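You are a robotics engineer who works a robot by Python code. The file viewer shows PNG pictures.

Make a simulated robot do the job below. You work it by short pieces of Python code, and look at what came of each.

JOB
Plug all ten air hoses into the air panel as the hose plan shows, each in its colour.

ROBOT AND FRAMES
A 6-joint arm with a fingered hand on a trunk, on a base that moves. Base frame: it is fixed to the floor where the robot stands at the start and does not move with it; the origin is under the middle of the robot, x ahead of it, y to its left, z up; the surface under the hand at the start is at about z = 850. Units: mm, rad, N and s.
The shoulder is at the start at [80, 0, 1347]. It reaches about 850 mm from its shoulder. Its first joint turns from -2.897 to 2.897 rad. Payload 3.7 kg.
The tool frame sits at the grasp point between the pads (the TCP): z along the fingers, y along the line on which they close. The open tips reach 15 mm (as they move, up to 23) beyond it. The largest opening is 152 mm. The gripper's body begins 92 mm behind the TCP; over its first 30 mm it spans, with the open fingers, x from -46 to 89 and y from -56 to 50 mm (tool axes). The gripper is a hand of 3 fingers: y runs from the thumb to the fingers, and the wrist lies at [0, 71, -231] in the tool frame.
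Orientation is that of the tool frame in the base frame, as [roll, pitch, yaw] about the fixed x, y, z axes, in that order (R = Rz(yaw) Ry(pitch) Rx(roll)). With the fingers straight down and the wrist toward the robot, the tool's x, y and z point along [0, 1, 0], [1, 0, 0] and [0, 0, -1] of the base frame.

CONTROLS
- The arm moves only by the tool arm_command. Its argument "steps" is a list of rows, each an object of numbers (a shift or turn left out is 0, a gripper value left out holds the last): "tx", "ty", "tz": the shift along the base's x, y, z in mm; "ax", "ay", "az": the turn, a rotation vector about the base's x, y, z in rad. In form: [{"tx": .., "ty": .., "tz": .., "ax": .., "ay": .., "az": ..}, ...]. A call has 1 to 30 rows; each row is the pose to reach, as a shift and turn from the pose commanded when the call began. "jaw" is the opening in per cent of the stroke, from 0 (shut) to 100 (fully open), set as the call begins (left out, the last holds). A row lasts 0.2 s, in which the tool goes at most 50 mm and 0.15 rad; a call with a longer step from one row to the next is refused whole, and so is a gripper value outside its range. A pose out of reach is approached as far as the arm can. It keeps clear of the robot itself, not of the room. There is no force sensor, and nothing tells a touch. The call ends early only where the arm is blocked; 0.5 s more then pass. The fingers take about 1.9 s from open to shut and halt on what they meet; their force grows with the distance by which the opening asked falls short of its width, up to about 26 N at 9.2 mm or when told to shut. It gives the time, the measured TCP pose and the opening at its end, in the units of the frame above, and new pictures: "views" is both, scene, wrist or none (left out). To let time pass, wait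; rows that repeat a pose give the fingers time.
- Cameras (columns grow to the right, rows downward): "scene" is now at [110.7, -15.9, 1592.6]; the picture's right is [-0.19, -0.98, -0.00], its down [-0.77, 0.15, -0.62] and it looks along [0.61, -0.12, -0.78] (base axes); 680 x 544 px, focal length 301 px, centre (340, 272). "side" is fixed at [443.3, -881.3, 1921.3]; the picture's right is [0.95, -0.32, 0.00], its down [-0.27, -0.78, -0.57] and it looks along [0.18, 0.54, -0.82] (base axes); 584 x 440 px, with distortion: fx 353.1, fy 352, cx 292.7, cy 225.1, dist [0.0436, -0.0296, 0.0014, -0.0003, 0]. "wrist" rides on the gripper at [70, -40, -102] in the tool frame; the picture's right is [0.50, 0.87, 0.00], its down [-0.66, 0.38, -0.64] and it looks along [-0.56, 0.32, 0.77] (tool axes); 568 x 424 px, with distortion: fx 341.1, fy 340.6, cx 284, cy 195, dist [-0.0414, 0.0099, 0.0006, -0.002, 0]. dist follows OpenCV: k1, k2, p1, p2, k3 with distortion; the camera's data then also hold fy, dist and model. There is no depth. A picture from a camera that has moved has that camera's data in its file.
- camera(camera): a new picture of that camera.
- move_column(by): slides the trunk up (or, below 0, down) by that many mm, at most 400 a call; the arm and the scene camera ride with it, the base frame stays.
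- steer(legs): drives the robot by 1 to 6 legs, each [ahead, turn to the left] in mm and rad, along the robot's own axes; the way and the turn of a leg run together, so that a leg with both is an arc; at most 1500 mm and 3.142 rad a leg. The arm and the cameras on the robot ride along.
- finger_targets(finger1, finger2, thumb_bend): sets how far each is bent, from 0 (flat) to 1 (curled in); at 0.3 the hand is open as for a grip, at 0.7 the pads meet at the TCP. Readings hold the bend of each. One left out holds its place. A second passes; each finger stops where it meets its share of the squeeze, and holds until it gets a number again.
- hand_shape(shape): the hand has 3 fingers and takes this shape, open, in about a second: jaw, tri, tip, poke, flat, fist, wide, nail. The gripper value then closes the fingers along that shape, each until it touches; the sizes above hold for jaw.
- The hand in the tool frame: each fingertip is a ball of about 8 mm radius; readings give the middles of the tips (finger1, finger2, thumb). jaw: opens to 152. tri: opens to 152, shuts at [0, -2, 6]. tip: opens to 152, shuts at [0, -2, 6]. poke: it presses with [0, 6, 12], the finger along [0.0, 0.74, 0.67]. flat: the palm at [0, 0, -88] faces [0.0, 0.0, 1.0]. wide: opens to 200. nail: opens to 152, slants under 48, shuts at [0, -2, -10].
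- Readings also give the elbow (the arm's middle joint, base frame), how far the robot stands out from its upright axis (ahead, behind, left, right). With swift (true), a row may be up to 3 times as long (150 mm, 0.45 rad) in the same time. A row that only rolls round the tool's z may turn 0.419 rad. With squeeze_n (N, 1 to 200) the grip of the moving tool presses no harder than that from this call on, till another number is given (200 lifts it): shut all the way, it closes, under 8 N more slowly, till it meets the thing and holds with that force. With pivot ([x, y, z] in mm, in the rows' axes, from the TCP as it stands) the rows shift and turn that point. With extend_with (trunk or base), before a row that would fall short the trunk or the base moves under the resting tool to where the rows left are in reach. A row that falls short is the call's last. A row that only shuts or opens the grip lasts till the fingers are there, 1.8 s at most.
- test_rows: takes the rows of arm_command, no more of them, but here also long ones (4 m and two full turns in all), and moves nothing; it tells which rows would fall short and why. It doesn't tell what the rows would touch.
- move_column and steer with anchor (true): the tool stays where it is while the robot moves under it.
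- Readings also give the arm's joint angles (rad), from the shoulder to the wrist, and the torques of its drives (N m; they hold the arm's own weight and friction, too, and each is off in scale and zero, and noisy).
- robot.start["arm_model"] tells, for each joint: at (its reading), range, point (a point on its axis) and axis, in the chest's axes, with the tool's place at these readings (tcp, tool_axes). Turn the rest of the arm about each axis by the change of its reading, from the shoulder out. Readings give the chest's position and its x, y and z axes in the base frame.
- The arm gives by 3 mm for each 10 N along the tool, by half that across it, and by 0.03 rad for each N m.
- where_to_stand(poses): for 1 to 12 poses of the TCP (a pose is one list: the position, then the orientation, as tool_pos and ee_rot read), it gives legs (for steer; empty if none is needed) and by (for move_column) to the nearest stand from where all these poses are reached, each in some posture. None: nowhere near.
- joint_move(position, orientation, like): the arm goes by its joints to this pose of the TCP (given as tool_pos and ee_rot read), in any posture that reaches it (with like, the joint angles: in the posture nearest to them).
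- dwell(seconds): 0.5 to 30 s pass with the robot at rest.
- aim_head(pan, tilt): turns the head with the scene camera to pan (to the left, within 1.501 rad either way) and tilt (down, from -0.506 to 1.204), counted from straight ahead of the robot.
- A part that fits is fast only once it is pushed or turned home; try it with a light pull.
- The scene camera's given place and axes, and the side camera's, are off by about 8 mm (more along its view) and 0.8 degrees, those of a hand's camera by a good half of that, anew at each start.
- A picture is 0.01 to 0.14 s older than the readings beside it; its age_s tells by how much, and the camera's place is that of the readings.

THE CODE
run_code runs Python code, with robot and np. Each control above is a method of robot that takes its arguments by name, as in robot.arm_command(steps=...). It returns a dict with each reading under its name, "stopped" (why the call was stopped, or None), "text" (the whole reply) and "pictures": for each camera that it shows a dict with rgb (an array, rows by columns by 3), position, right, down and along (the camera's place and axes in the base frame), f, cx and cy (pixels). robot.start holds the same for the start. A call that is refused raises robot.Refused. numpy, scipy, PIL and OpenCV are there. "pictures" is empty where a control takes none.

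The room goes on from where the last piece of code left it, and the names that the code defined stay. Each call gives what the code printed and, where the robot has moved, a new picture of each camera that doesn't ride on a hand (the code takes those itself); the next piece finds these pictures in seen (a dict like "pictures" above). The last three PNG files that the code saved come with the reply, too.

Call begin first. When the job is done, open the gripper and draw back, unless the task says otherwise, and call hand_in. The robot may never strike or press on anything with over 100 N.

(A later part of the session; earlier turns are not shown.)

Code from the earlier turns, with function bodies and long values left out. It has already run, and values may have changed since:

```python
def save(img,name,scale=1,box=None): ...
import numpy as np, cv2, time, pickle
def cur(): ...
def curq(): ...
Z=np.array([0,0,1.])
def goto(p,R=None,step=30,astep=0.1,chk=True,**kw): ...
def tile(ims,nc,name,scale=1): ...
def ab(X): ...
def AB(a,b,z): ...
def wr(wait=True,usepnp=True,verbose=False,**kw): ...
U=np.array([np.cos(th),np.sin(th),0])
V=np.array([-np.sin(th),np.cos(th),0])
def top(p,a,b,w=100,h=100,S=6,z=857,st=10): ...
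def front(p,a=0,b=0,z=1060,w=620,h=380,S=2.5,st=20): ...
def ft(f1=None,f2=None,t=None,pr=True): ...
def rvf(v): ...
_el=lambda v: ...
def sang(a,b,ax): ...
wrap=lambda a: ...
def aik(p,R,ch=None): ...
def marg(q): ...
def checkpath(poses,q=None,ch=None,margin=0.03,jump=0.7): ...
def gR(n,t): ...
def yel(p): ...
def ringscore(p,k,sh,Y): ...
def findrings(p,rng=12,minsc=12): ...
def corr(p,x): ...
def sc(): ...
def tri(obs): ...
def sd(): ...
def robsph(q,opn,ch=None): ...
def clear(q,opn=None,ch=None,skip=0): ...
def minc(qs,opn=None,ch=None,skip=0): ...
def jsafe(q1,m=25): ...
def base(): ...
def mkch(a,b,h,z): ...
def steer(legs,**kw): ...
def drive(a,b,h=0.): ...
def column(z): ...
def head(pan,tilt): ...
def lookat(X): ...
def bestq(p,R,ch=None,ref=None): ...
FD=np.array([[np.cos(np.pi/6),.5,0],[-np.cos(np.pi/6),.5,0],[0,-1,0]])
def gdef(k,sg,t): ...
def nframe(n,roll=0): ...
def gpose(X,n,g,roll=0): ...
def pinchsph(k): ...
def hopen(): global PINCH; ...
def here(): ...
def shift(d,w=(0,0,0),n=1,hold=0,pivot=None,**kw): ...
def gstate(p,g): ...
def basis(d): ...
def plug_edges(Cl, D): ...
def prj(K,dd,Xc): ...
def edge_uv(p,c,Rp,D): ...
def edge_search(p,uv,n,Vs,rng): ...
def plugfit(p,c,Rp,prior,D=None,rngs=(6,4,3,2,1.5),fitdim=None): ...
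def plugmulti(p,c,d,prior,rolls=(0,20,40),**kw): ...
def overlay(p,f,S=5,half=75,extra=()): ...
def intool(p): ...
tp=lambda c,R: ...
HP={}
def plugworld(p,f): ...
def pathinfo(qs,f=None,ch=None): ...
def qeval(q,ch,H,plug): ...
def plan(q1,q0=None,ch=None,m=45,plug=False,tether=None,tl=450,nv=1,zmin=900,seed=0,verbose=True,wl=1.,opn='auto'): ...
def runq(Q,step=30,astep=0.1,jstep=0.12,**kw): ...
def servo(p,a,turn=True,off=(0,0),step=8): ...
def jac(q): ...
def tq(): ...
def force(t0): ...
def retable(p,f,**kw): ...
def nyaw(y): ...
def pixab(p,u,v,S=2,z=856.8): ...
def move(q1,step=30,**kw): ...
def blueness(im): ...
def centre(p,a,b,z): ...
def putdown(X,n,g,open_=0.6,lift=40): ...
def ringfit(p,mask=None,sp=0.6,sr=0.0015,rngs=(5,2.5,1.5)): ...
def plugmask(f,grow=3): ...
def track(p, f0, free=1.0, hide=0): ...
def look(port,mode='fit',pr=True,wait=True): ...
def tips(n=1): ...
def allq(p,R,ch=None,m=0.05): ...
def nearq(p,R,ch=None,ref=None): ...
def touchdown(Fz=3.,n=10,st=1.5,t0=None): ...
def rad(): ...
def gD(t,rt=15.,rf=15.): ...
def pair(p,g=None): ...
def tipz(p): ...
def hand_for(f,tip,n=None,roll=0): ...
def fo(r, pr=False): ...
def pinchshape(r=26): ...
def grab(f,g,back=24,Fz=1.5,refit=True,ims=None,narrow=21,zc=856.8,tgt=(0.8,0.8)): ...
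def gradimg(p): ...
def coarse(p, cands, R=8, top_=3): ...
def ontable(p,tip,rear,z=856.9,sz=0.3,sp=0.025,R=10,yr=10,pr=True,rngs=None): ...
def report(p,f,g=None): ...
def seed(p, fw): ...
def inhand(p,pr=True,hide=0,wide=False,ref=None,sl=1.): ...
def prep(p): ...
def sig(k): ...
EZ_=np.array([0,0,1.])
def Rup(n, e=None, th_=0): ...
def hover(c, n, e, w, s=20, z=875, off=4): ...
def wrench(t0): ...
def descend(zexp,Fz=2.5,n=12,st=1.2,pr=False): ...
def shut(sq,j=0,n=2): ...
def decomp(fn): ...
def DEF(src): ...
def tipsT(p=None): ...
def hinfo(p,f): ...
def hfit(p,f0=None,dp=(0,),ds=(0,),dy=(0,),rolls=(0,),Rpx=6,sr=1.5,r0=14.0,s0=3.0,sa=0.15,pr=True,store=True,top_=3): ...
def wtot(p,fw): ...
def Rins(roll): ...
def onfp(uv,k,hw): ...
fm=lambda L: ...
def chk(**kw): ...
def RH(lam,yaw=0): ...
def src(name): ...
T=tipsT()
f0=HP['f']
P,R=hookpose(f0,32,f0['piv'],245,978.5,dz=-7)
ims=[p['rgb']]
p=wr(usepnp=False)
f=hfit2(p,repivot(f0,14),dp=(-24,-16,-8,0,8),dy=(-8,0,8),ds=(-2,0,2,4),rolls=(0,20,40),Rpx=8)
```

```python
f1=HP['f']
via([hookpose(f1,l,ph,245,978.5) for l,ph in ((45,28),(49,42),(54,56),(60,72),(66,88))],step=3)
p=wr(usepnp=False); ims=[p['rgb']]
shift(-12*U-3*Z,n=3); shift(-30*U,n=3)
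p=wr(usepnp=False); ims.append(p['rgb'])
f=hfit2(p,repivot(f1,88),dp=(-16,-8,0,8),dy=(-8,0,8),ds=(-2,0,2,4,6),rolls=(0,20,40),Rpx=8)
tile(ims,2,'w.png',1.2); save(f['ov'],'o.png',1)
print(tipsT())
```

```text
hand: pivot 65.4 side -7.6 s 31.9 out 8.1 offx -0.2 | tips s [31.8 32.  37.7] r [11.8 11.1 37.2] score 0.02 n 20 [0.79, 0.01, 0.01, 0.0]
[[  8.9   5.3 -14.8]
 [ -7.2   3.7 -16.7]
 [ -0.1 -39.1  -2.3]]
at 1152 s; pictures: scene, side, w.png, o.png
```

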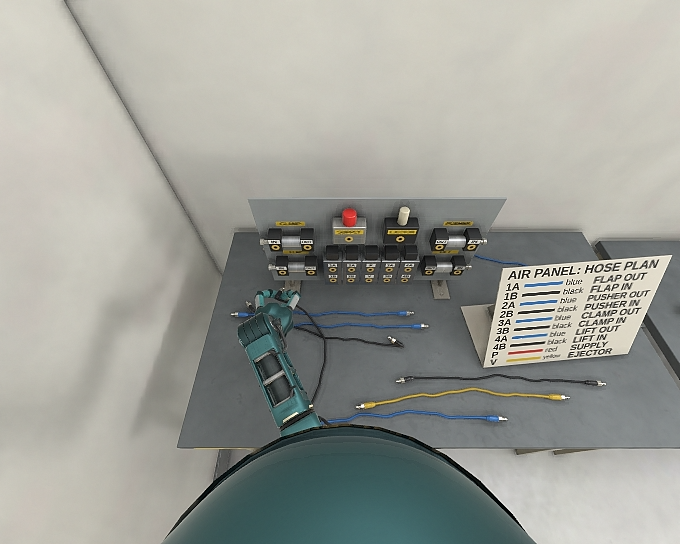

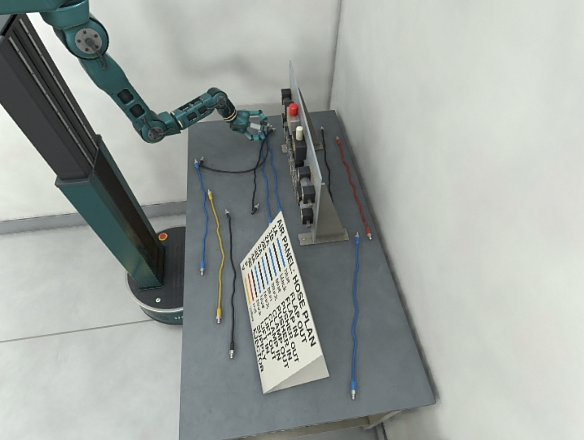

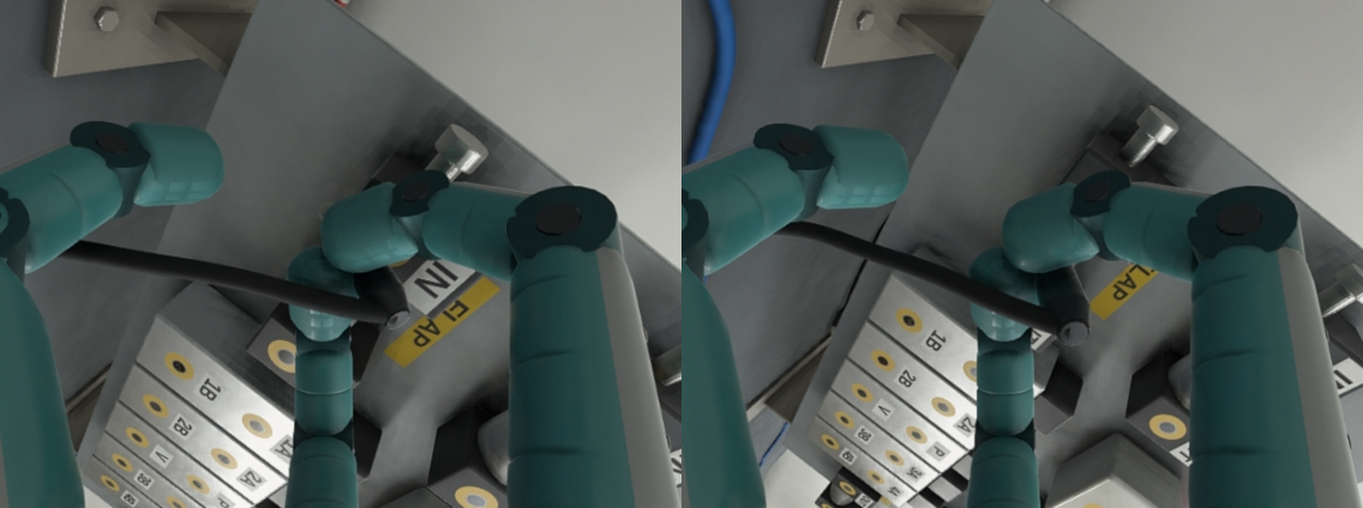

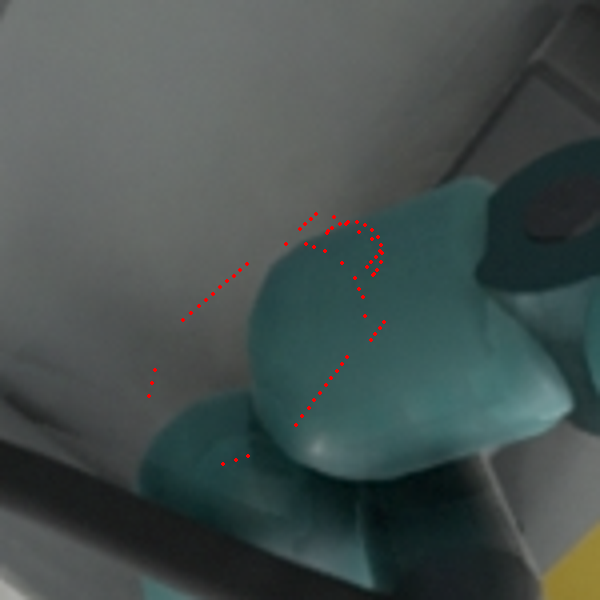

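```python
p=wr(usepnp=False)
tile([ims[0][120:330,200:420],ims[1][120:330,200:420],p['rgb'][120:330,200:420]],3,'w.png',2.6)
s=sc(); save(s['rgb'],'s.png',6,(230,260,330,340))
s=sd(); save(s['rgb'],'d.png',8,(215,90,305,160))
print(tipsT())
```

```text
[[  8.9   5.3 -14.8]
 [ -7.2   3.7 -16.7]
 [ -0.1 -39.1  -2.3]]
at 1152 s; pictures: scene, side, w.png, s.png, d.png
```

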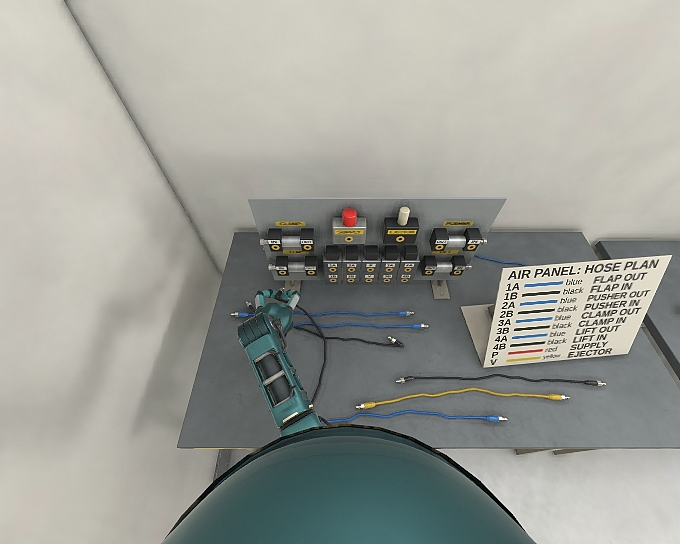

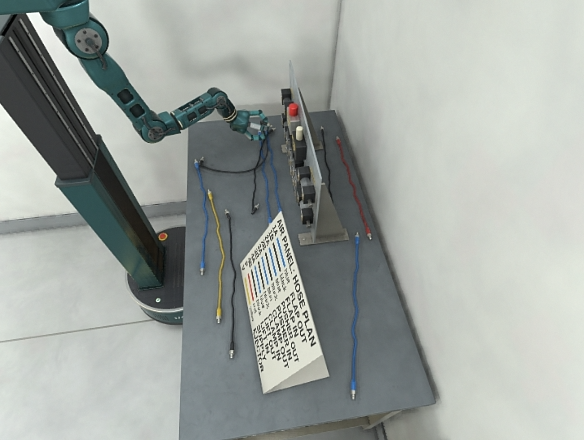

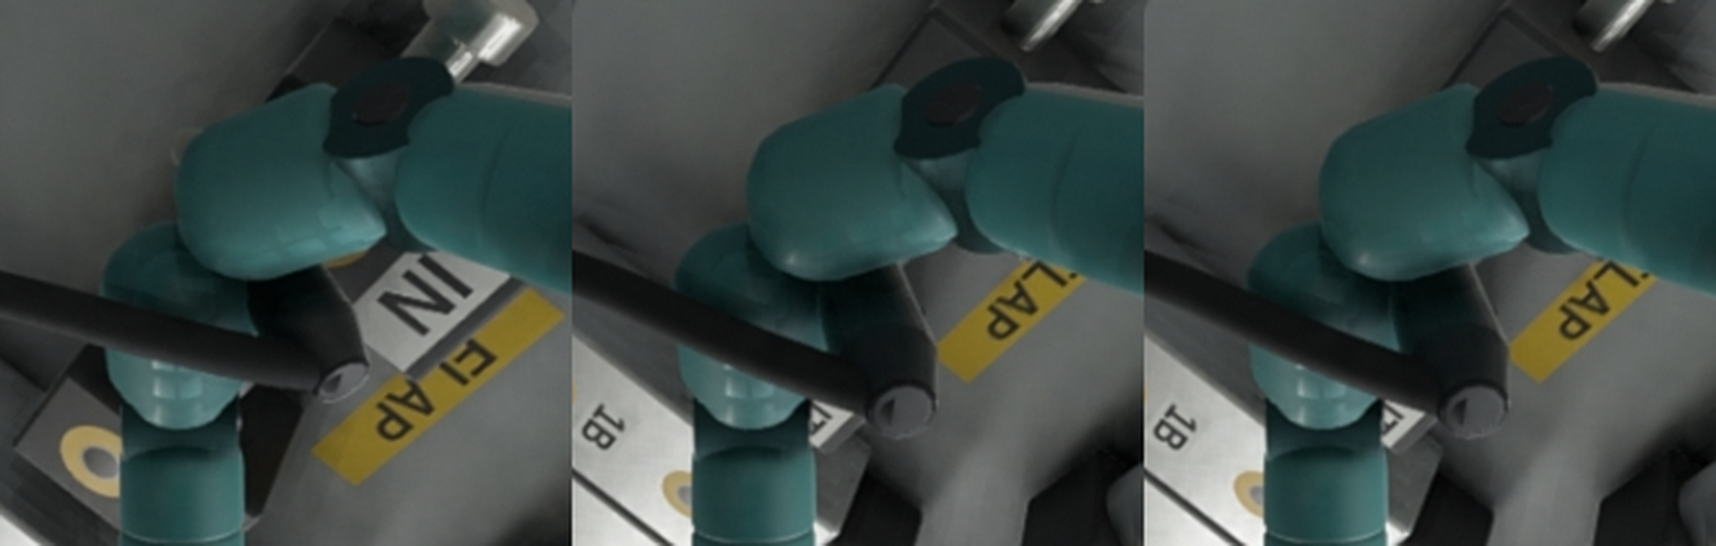

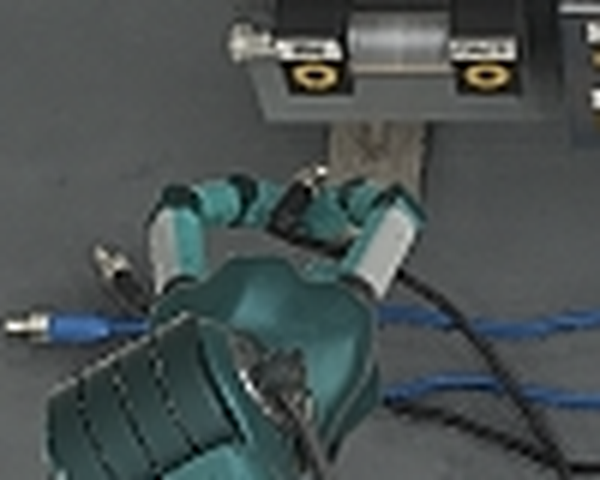

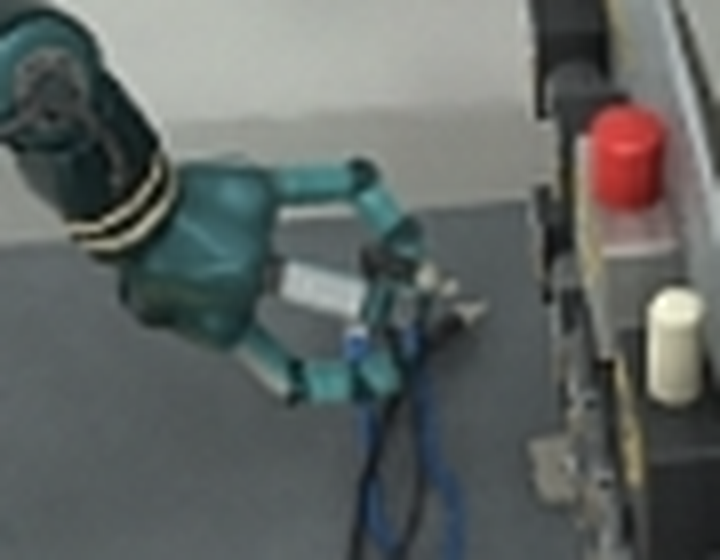

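```python
P0,R0=cur(); G=np.array([0,14,-14.]); Gw=P0+R0@G; print(ab(Gw))
R1=RH(95); poses=[(Gw-RH(l)@G,RH(l)) for l in (75,85,95)]
ok,qs=via(poses,go=False); print(ok,np.round(qs[-1],2))
via(poses,step=5,astep=0.04)
p=wr(usepnp=False); ims=[p['rgb'][120:330,200:420]]
ft(t=0.62)
p=wr(usepnp=False); ims.append(p['rgb'][120:330,200:420])
tile(ims,2,'w.png',2.6)
s=sc(); save(s['rgb'],'s.png',6,(230,260,330,340))
s=sd(); save(s['rgb'],'d.png',8,(215,90,305,160))
```

```text
[-66.079 244.497 990.586]
True [-0.59  0.04  1.27 -0.87 -0.64  1.13]
{'thumb_bend': 0.62} bend [0.75, 0.77, 0.62] tips [[8.9, 5.3, -14.8], [-7.2, 3.7, -16.7], [0.0, -14.6, -3.0]] open 9.4
at 1161 s; pictures: scene, side, w.png, s.png, d.png
```

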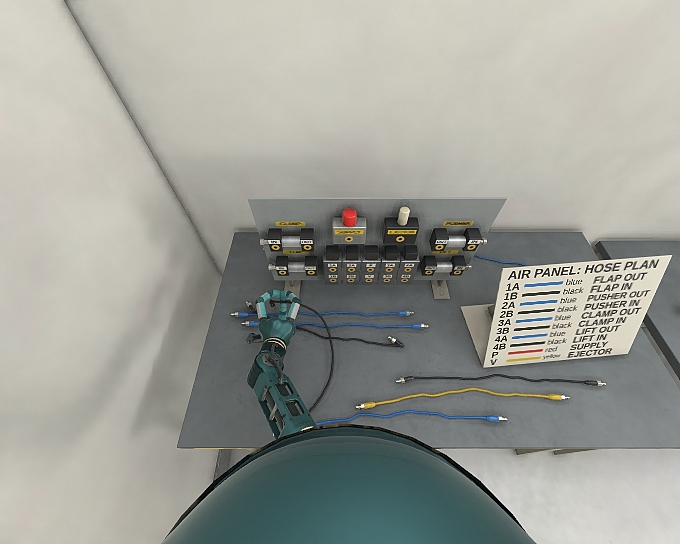

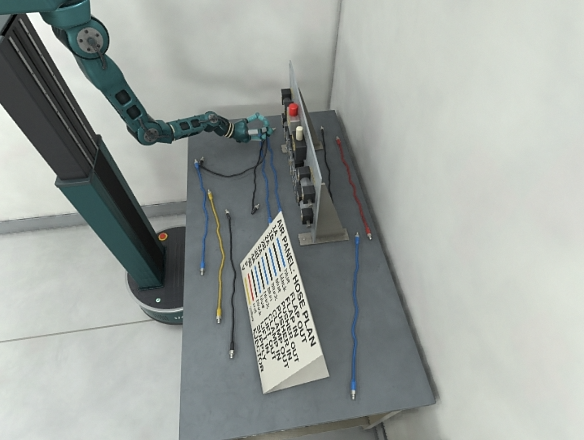

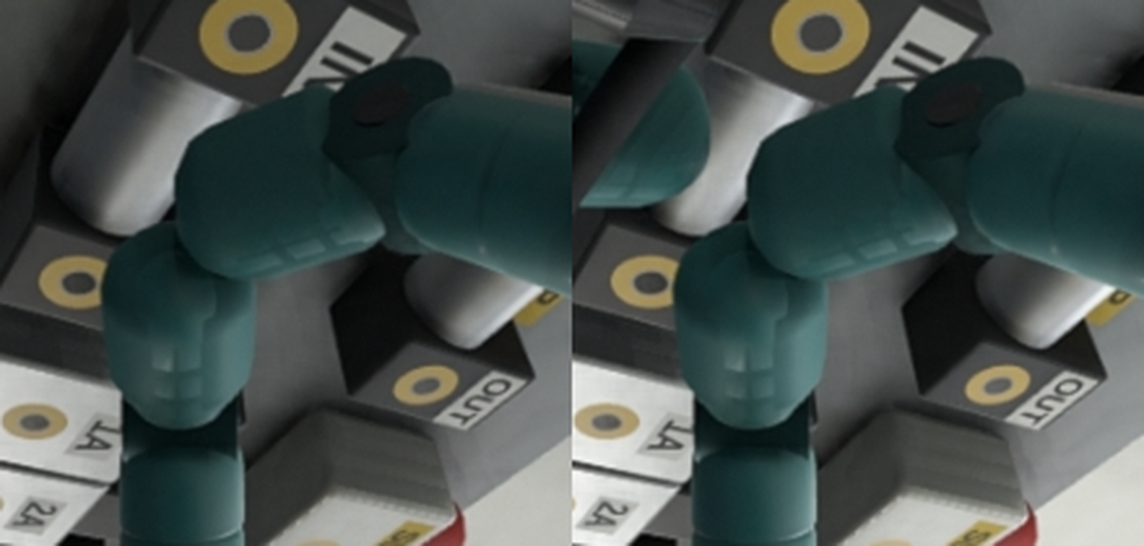

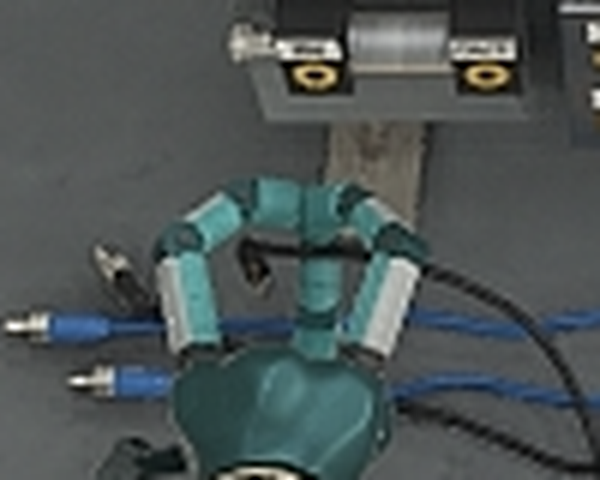

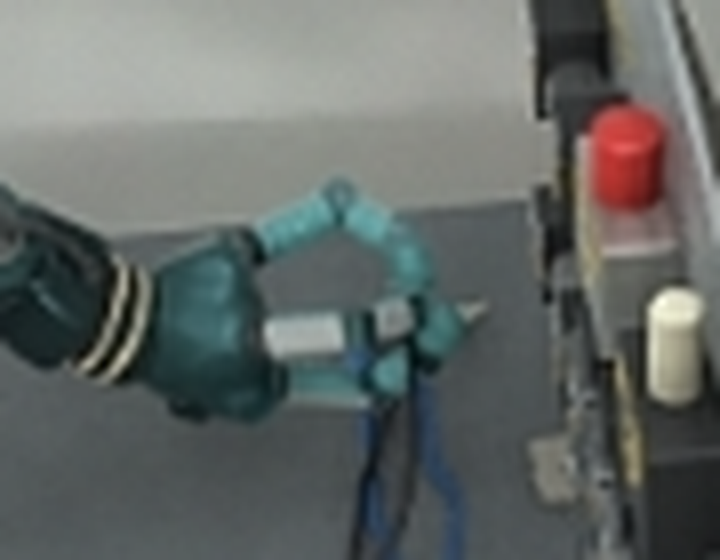

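```python
p=wr(usepnp=False); save(p['rgb'],'w.png',2)
```

```text
at 1161 s; pictures: scene, side, w.png
```

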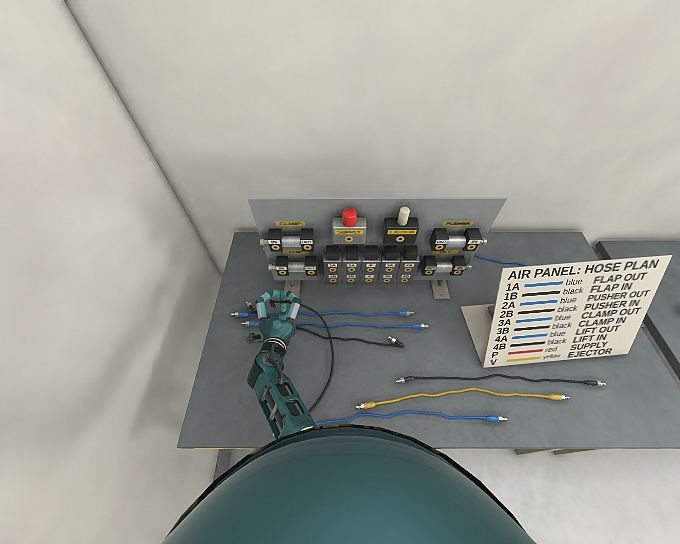

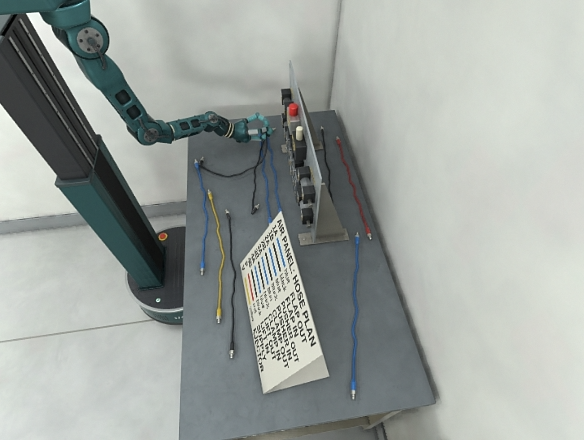

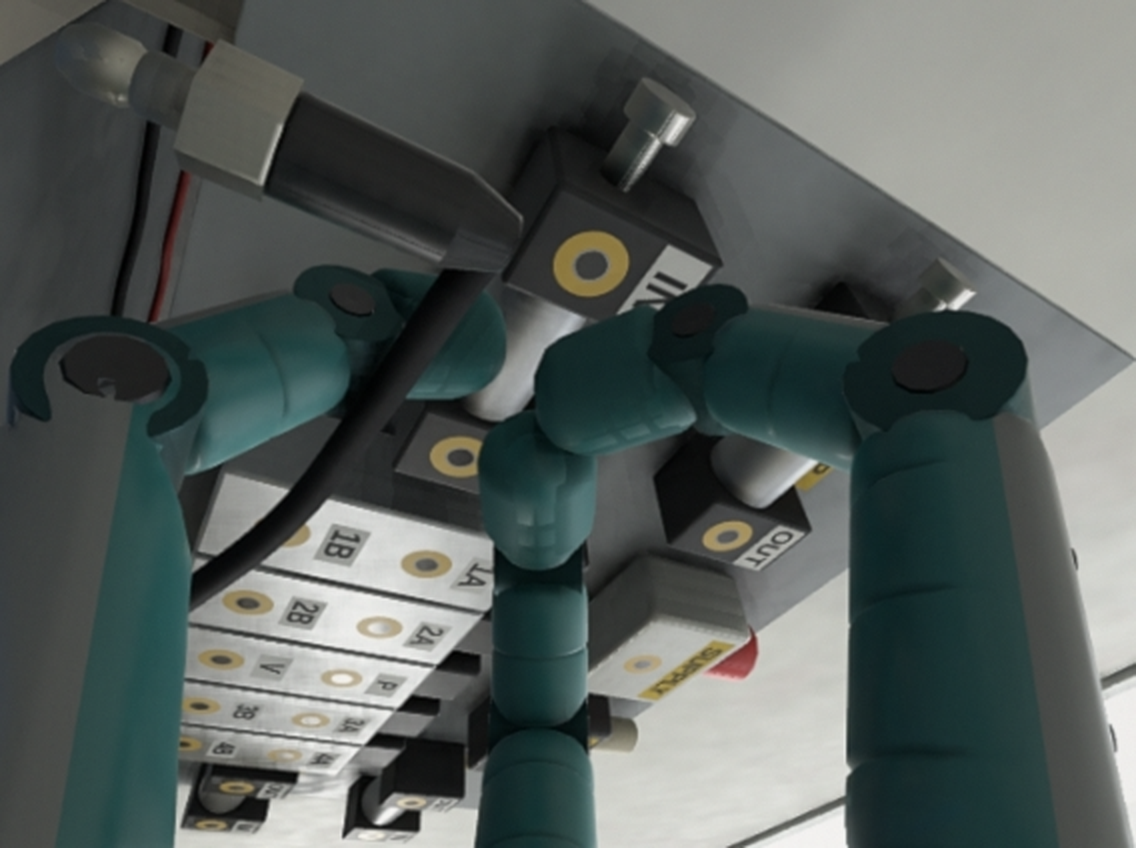

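```python
ft(t=0.67)
poses=[(AB(-90,270,965),RH(70)),(AB(-130,320,935),RH(45,20)),(AB(-180,370,915),RH(20,50)),(AB(-195,385,900),RH(0,70))]
ok,qs=via(poses,go=False); print(ok,np.round(qs[-1],2))
if ok:
    via(poses,step=12,astep=0.06)
p=wr(usepnp=False); save(p['rgb'],'w.png',2)
```

```text
{'thumb_bend': 0.67} bend [0.75, 0.77, 0.68] tips [[8.9, 5.3, -14.8], [-7.2, 3.7, -16.7], [-0.9, -7.3, -2.1]] open 3.8
via: unreachable at 23 of 29 [-0.7   0.49  1.1  -0.1  -1.98 -0.24]
False [-0.7   0.49  1.1  -0.1  -1.98 -0.24]
at 1163 s; pictures: scene, side, w.png
```

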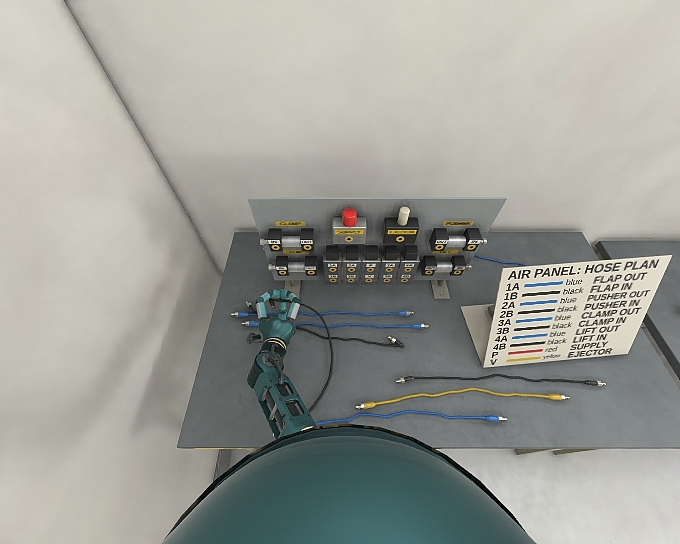

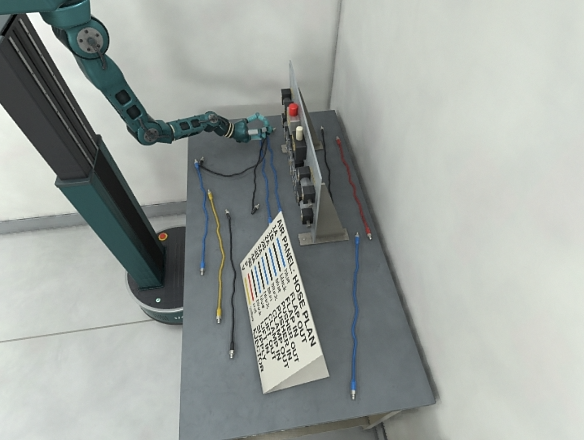

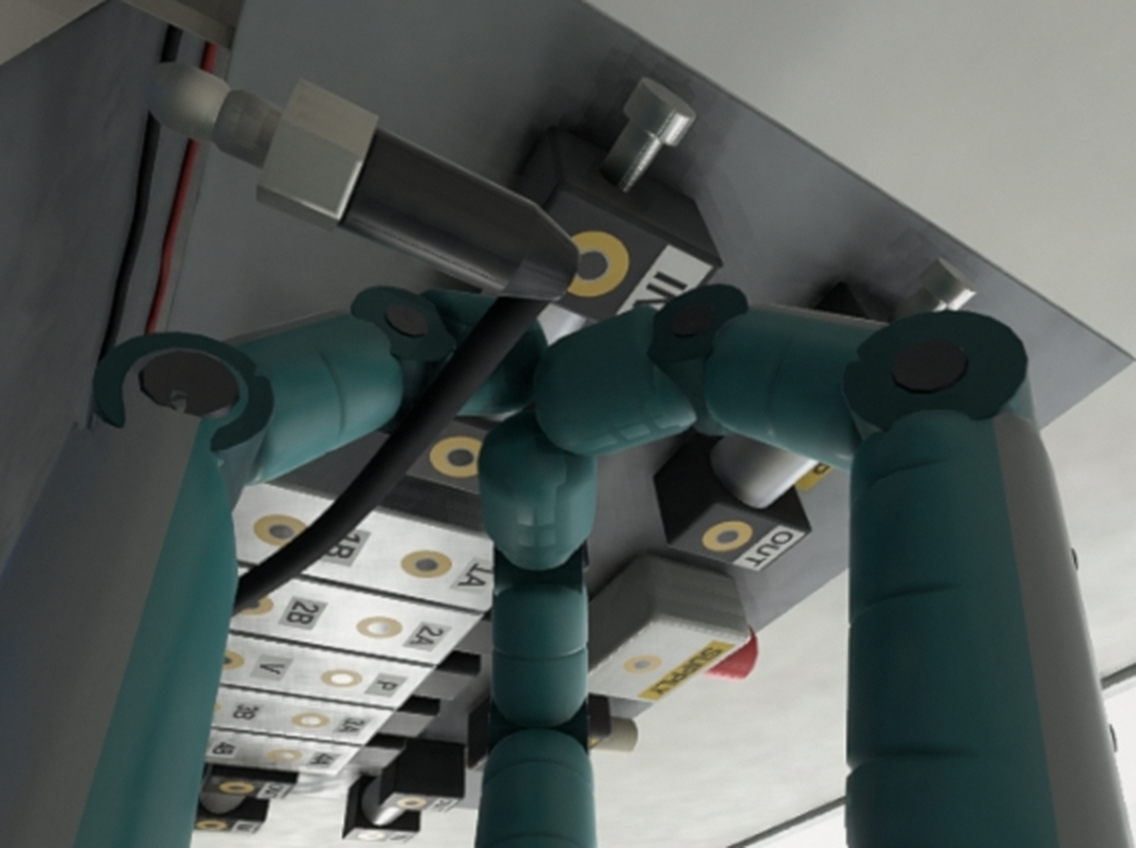

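```python
poses=[(AB(-90,270,965),RH(70)),(AB(-140,320,935),RH(45,20)),(AB(-185,370,915),RH(30,35)),(AB(-195,385,900),RH(30,35))]
ok,qs=via(poses,go=False); print(ok,np.round(qs[-1],2))
if ok:
    via(poses,step=12,astep=0.06)
p=wr(usepnp=False); save(p['rgb'],'w.png',2)
```

```text
True [-0.75  0.31  1.33  0.03 -1.81  0.14]
at 1170 s; pictures: scene, side, w.png
```

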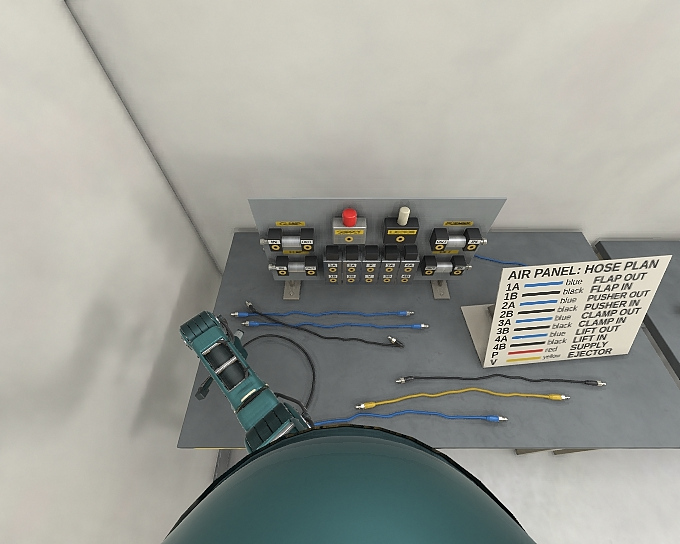

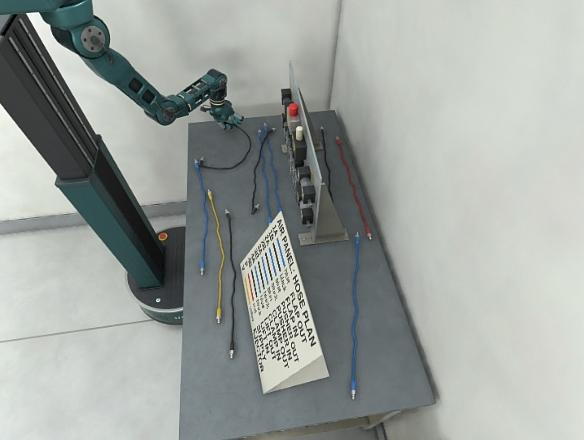

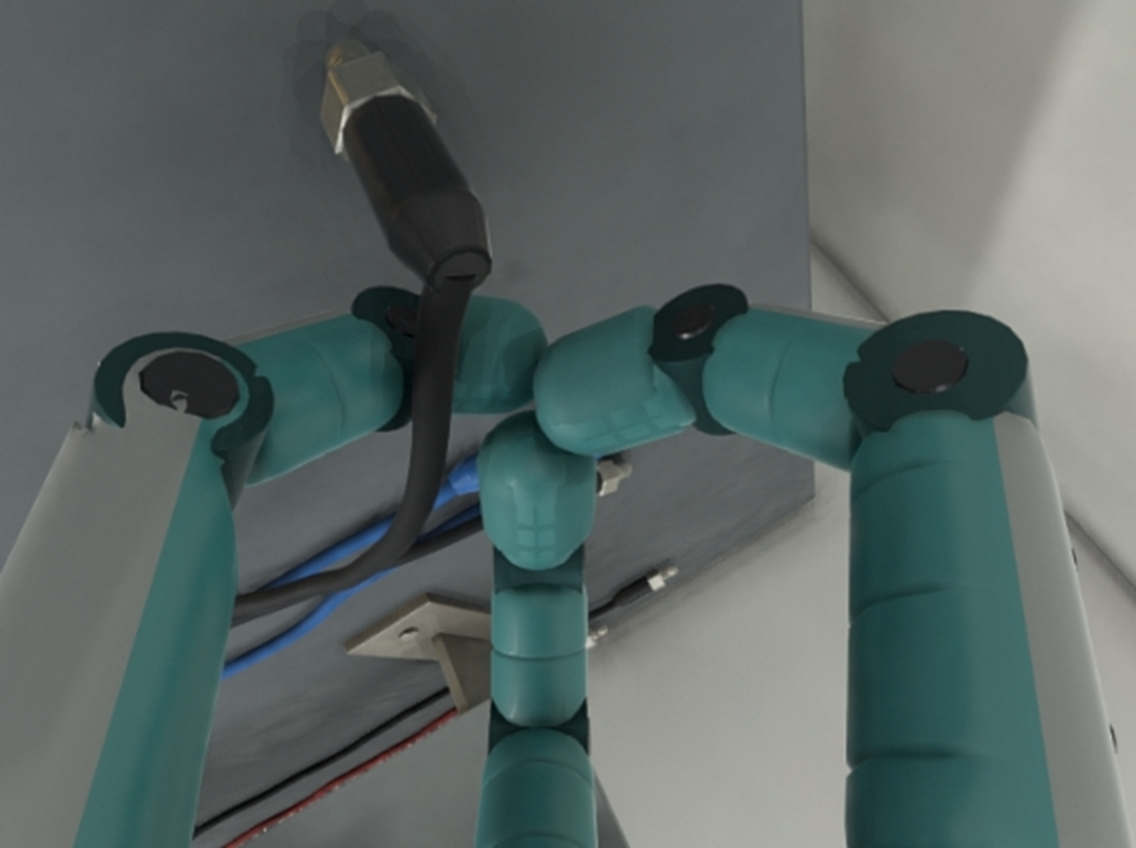

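```python
shift(-10*Z-8*V,n=3); shift(-8*Z-22*V,n=4)
ims=[wr(usepnp=False)['rgb']]
ft(t=0.55)
n_=nyaw(np.radians(35))
shift(-30*n_+4*Z,n=5)
ims.append(wr(usepnp=False)['rgb'])
ft(t=0.45)
shift(-20*n_+8*Z,n=4)
ims.append(wr(usepnp=False)['rgb'])
tile(ims,3,'w.png',1)
```

```text
{'thumb_bend': 0.55} bend [0.75, 0.77, 0.56] tips [[8.9, 5.3, -14.8], [-7.2, 3.7, -16.7], [0.6, -27.0, -0.9]] open 20.2
{'thumb_bend': 0.45} bend [0.75, 0.77, 0.41] tips [[8.9, 5.3, -14.8], [-7.2, 3.7, -16.7], [0.4, -44.2, 0.6]] open 36.4
at 1179 s; pictures: scene, side, w.png
```

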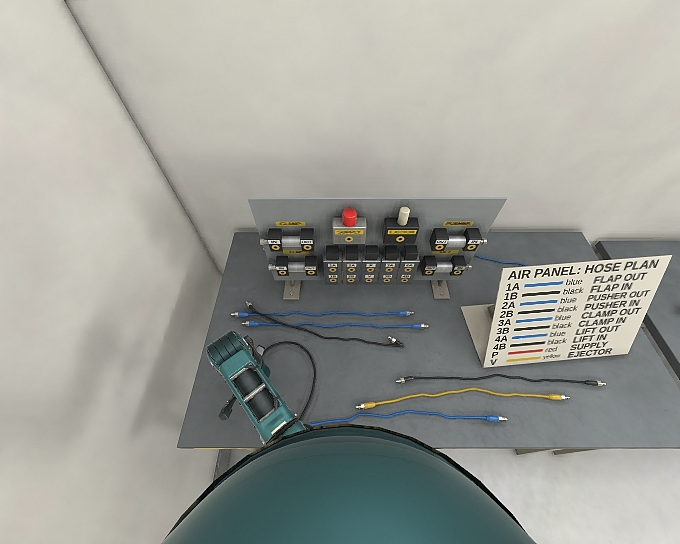

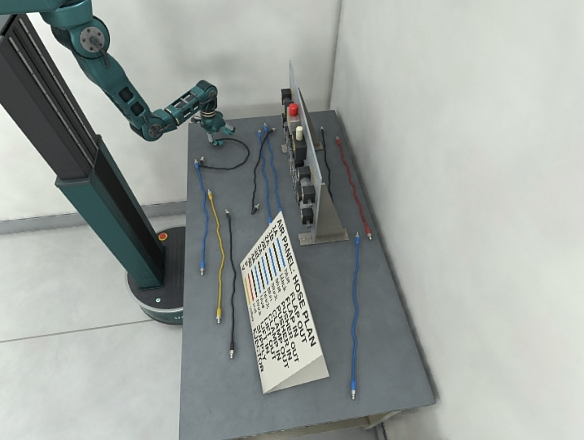

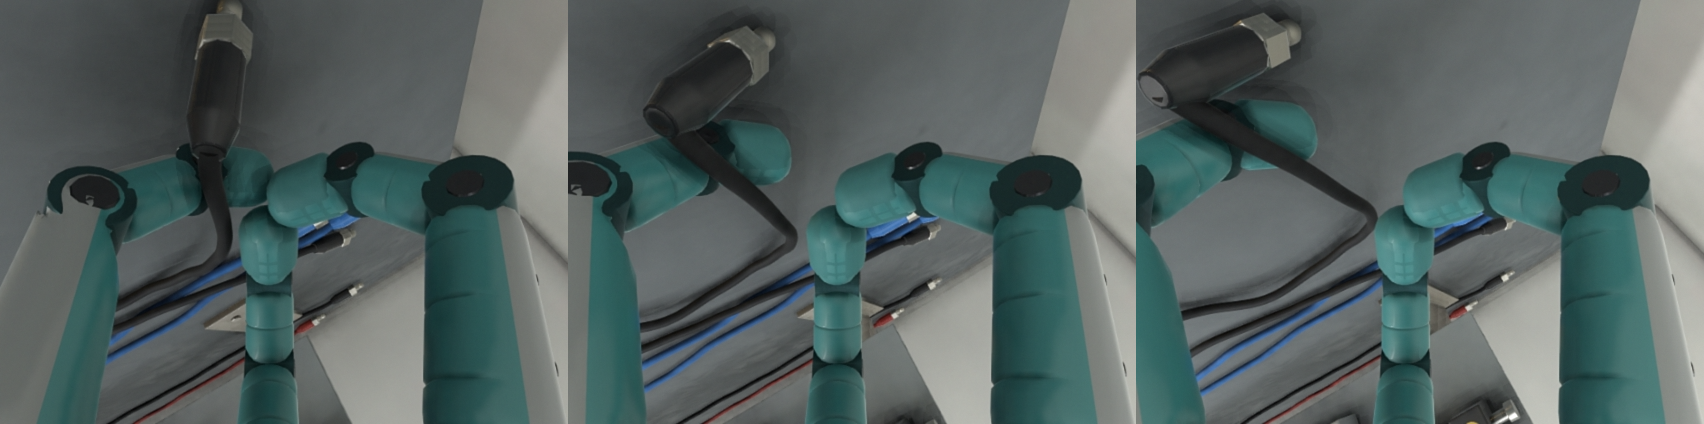

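```python
shift(45*n_+12*Z,n=5)
ft(t=0.36)
ims=[wr(usepnp=False)['rgb']]
shift(25*n_+12*Z,n=4)
ft(t=0.25)
ims.append(wr(usepnp=False)['rgb'])
tile(ims,2,'w.png',1.2); print(ab(cur()[0]))
```

```text
{'thumb_bend': 0.36} bend [0.75, 0.77, 0.33] tips [[8.9, 5.3, -14.8], [-7.2, 3.7, -16.7], [0.0, -65.2, 4.1]] open 57.8
{'thumb_bend': 0.25} bend [0.75, 0.77, 0.22] tips [[8.9, 5.3, -14.8], [-7.2, 3.7, -16.7], [0.1, -88.8, 3.4]] open 80.8
[-175.396  366.248  917.9  ]
at 1185 s; pictures: scene, side, w.png
```

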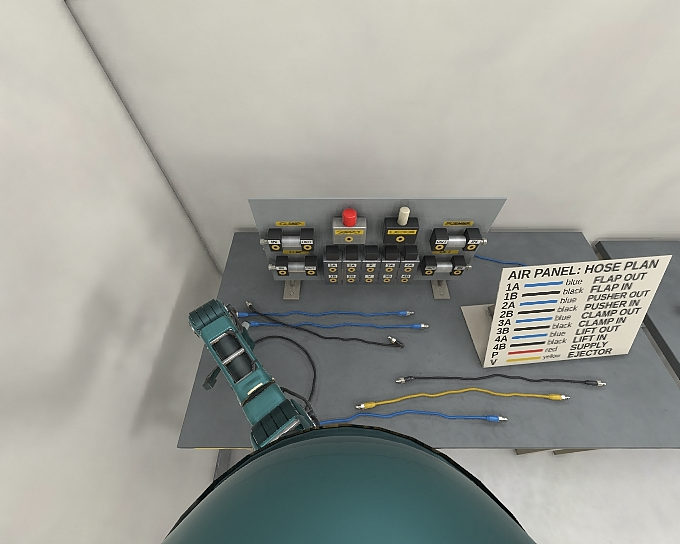

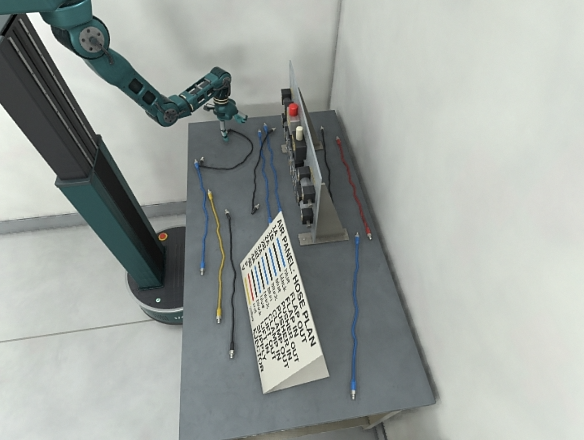

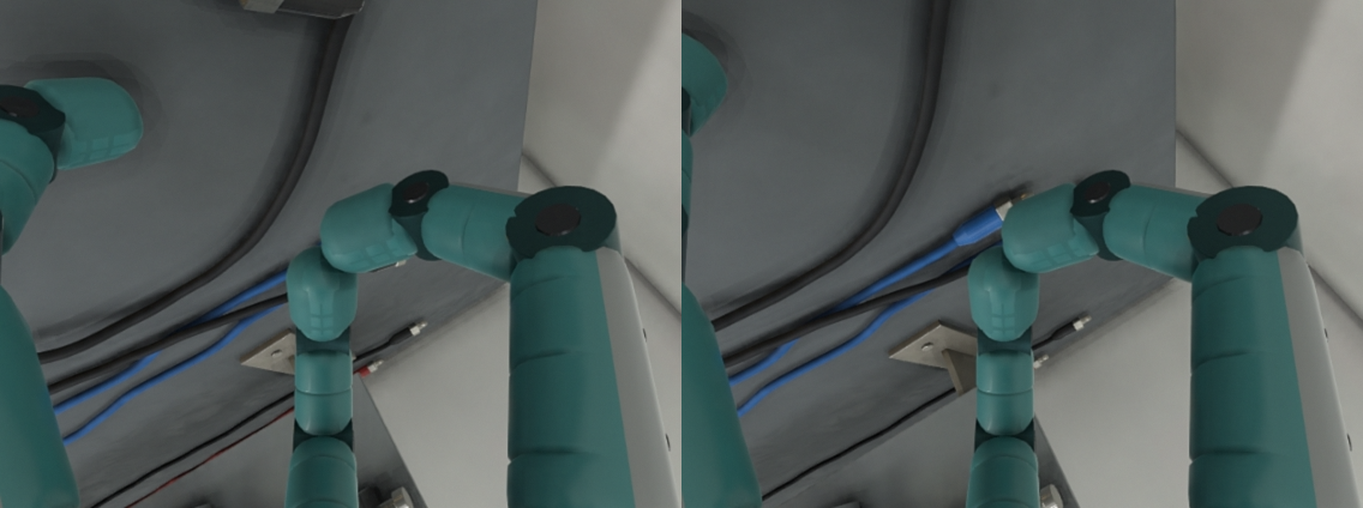

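```python
shift(30*Z,n=3); shape('nail',24)
via([(AB(-245,360,925),RH(25,35))])
p=wr(usepnp=False); save(p['rgb'],'w.png',1.2)
save(top(p,-230,350,260,220,3.5,z=856.9,st=20),'t.png',1)
```

```text
via: unreachable at 1 of 4 [-0.71  0.28  1.53  0.02 -2.01  0.11]
Traceback (most recent call last):
  File "code180", line 2, in <module>
    via([(AB(-245,360,925),RH(25,35))])
    ~~~^^^^^^^^^^^^^^^^^^^^^^^^^^^^^^^^
Halt
at 1191 s; pictures: scene, side
```

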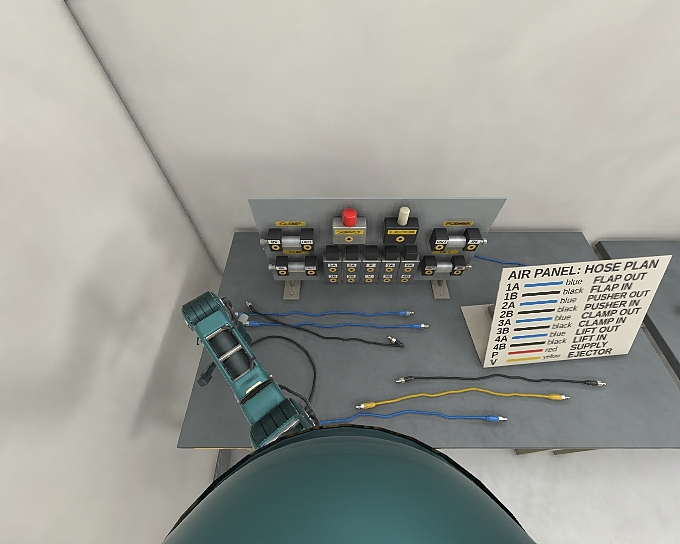

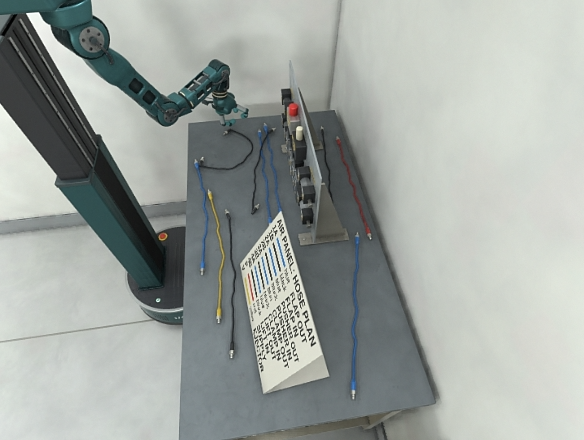

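```python
via([(AB(-235,360,930),RH(42,35))])
p=wr(usepnp=False); save(p['rgb'],'w.png',1.2)
save(top(p,-230,350,260,220,3.5,z=856.9,st=20),'t.png',1)
s=sd(); save(top(s,-230,350,260,220,3.5,z=856.9,st=20),'d.png',1)
```

```text
at 1192 s; pictures: scene, side, w.png, t.png, d.png
```

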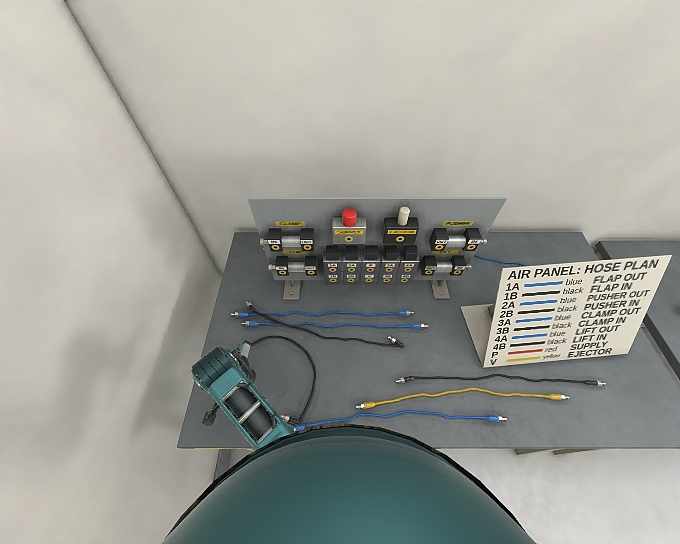

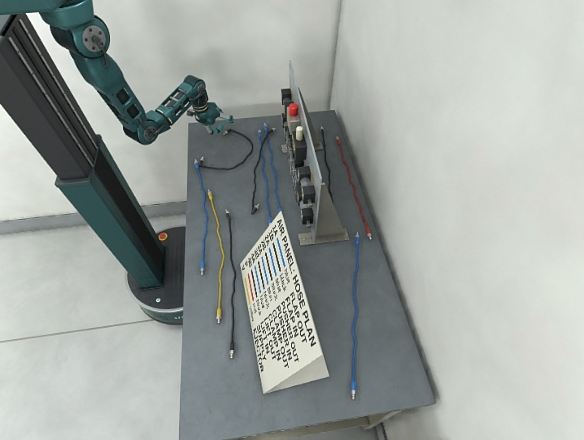

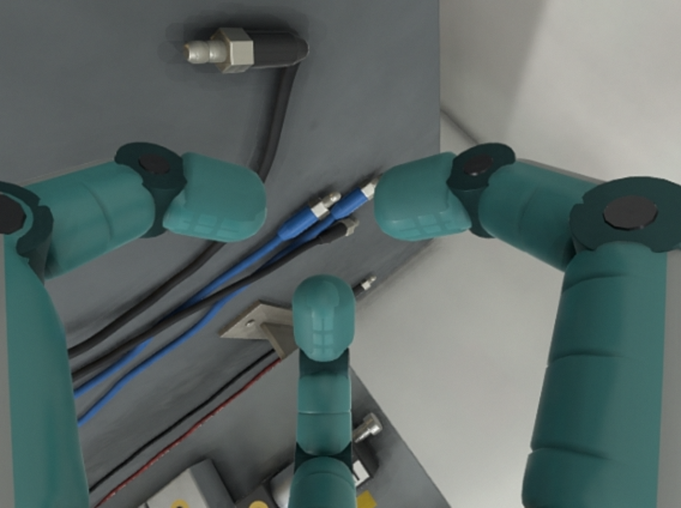

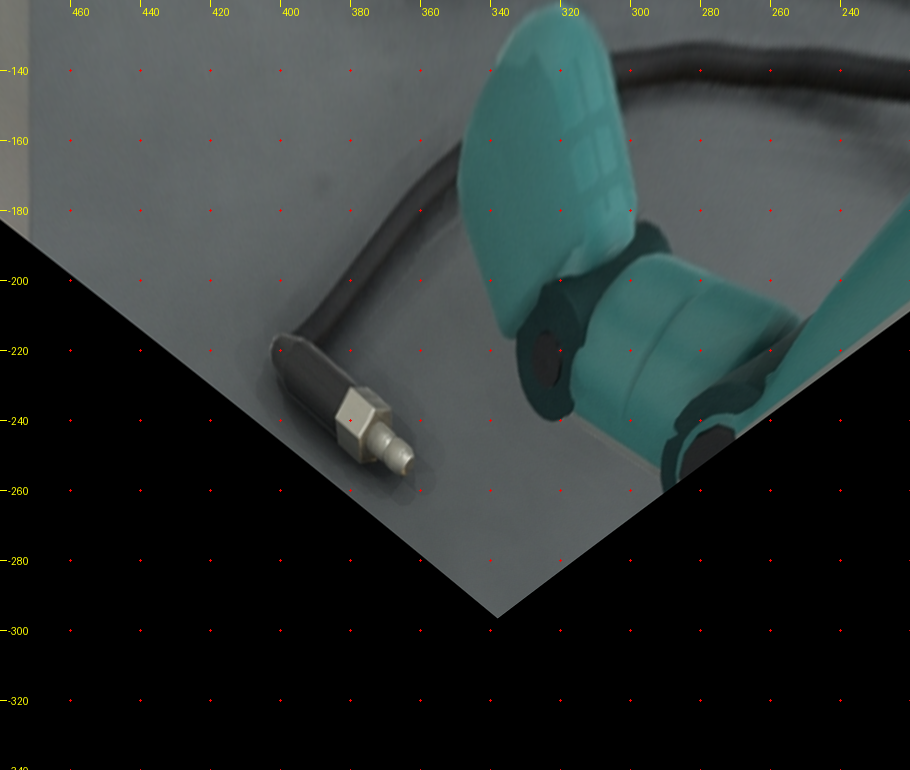

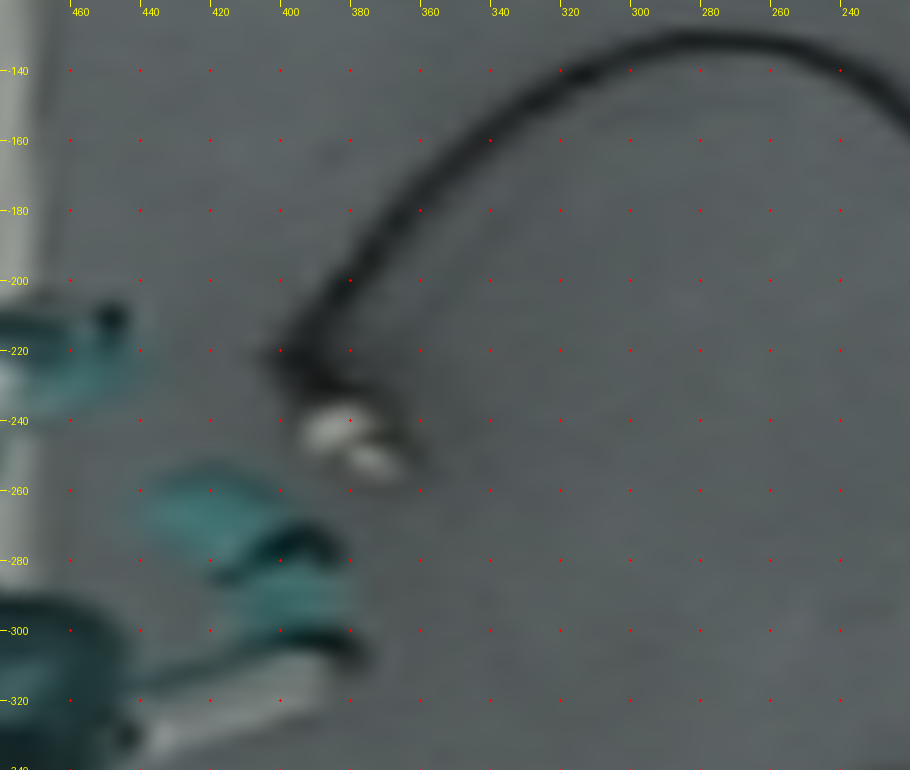

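```python
DEF('''
GRIPS={'A':(-EE,WW),'B':(np.array([-0.5,0.866,0]),FD[0])}
def pickposes(tip,rear,g,s=21,z0=856.9):
    t=AB(tip[0],tip[1],z0); d=t-AB(rear[0],rear[1],z0); d/=np.linalg.norm(d); c=t-14*d; e,w=GRIPS[g]
    return [hover(c,d,e,w,s=s,z=z,off=5) for z in (905,847)]
def pickopts(tip,rear,bs=None):
    yaw=np.degrees(np.arctan2(tip[1]-rear[1],tip[0]-rear[0]))
    for g in 'AB':
        ps=pickposes(tip,rear,g); e,w=GRIPS[g]; ww=ps[0][1]@w
        print(g,'plug yaw %.0f single finger at yaw %.0f'%(yaw,np.degrees(np.arctan2(ww@V,ww@U))),'here %.2f'%standscore(ps,chest()),end=' ')
        fitstand(ps,bs)
def gohover(tip,rear,g,s=21,**kw):
    X,R=pickposes(tip,rear,g,s)[0]
    L=[q for q in allq(X,R,None,0.03) if q[4]<0]; q=max(L,key=qm)
    if cur()[0][2]<900: shift((0,0,905-cur()[0][2]),n=3)
    move(q,**kw)
    X,R=pickposes(tip,rear,g,s)[0]; goto(X-5*Z,R)
    p=wr(usepnp=False); fw=ontable(p,tip,rear); HP['g']=g
    return p,fw
''')
pickopts((-254,362),(-217,401))
```

```text
A plug yaw -133 single finger at yaw 137 here 0.35 stand [-612.   80. 1468.] margin 0.35
B plug yaw -133 single finger at yaw -43 here 0.35 stand [-612.   80. 1468.] margin 0.35
at 1192 s; pictures: none, as the robot has not moved
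```

```python
p,fw=gohover((-254,362),(-217,401),'B')
save(p['rgb'],'w.png',1.2); save(fw['ov'],'o.png',1); print(curq())
```

```text
plan ok True min clr 40 len 70 zmax 941 
table plug c [-247.   372.1  857.1] yaw -134.2 pitch 1.3 score 0.76 n 62 [0.8, 0.67, 0.93, 0.22]
[-0.716  0.213  1.454  0.422 -1.11   2.442]
at 1199 s; pictures: scene, side, w.png, o.png
```

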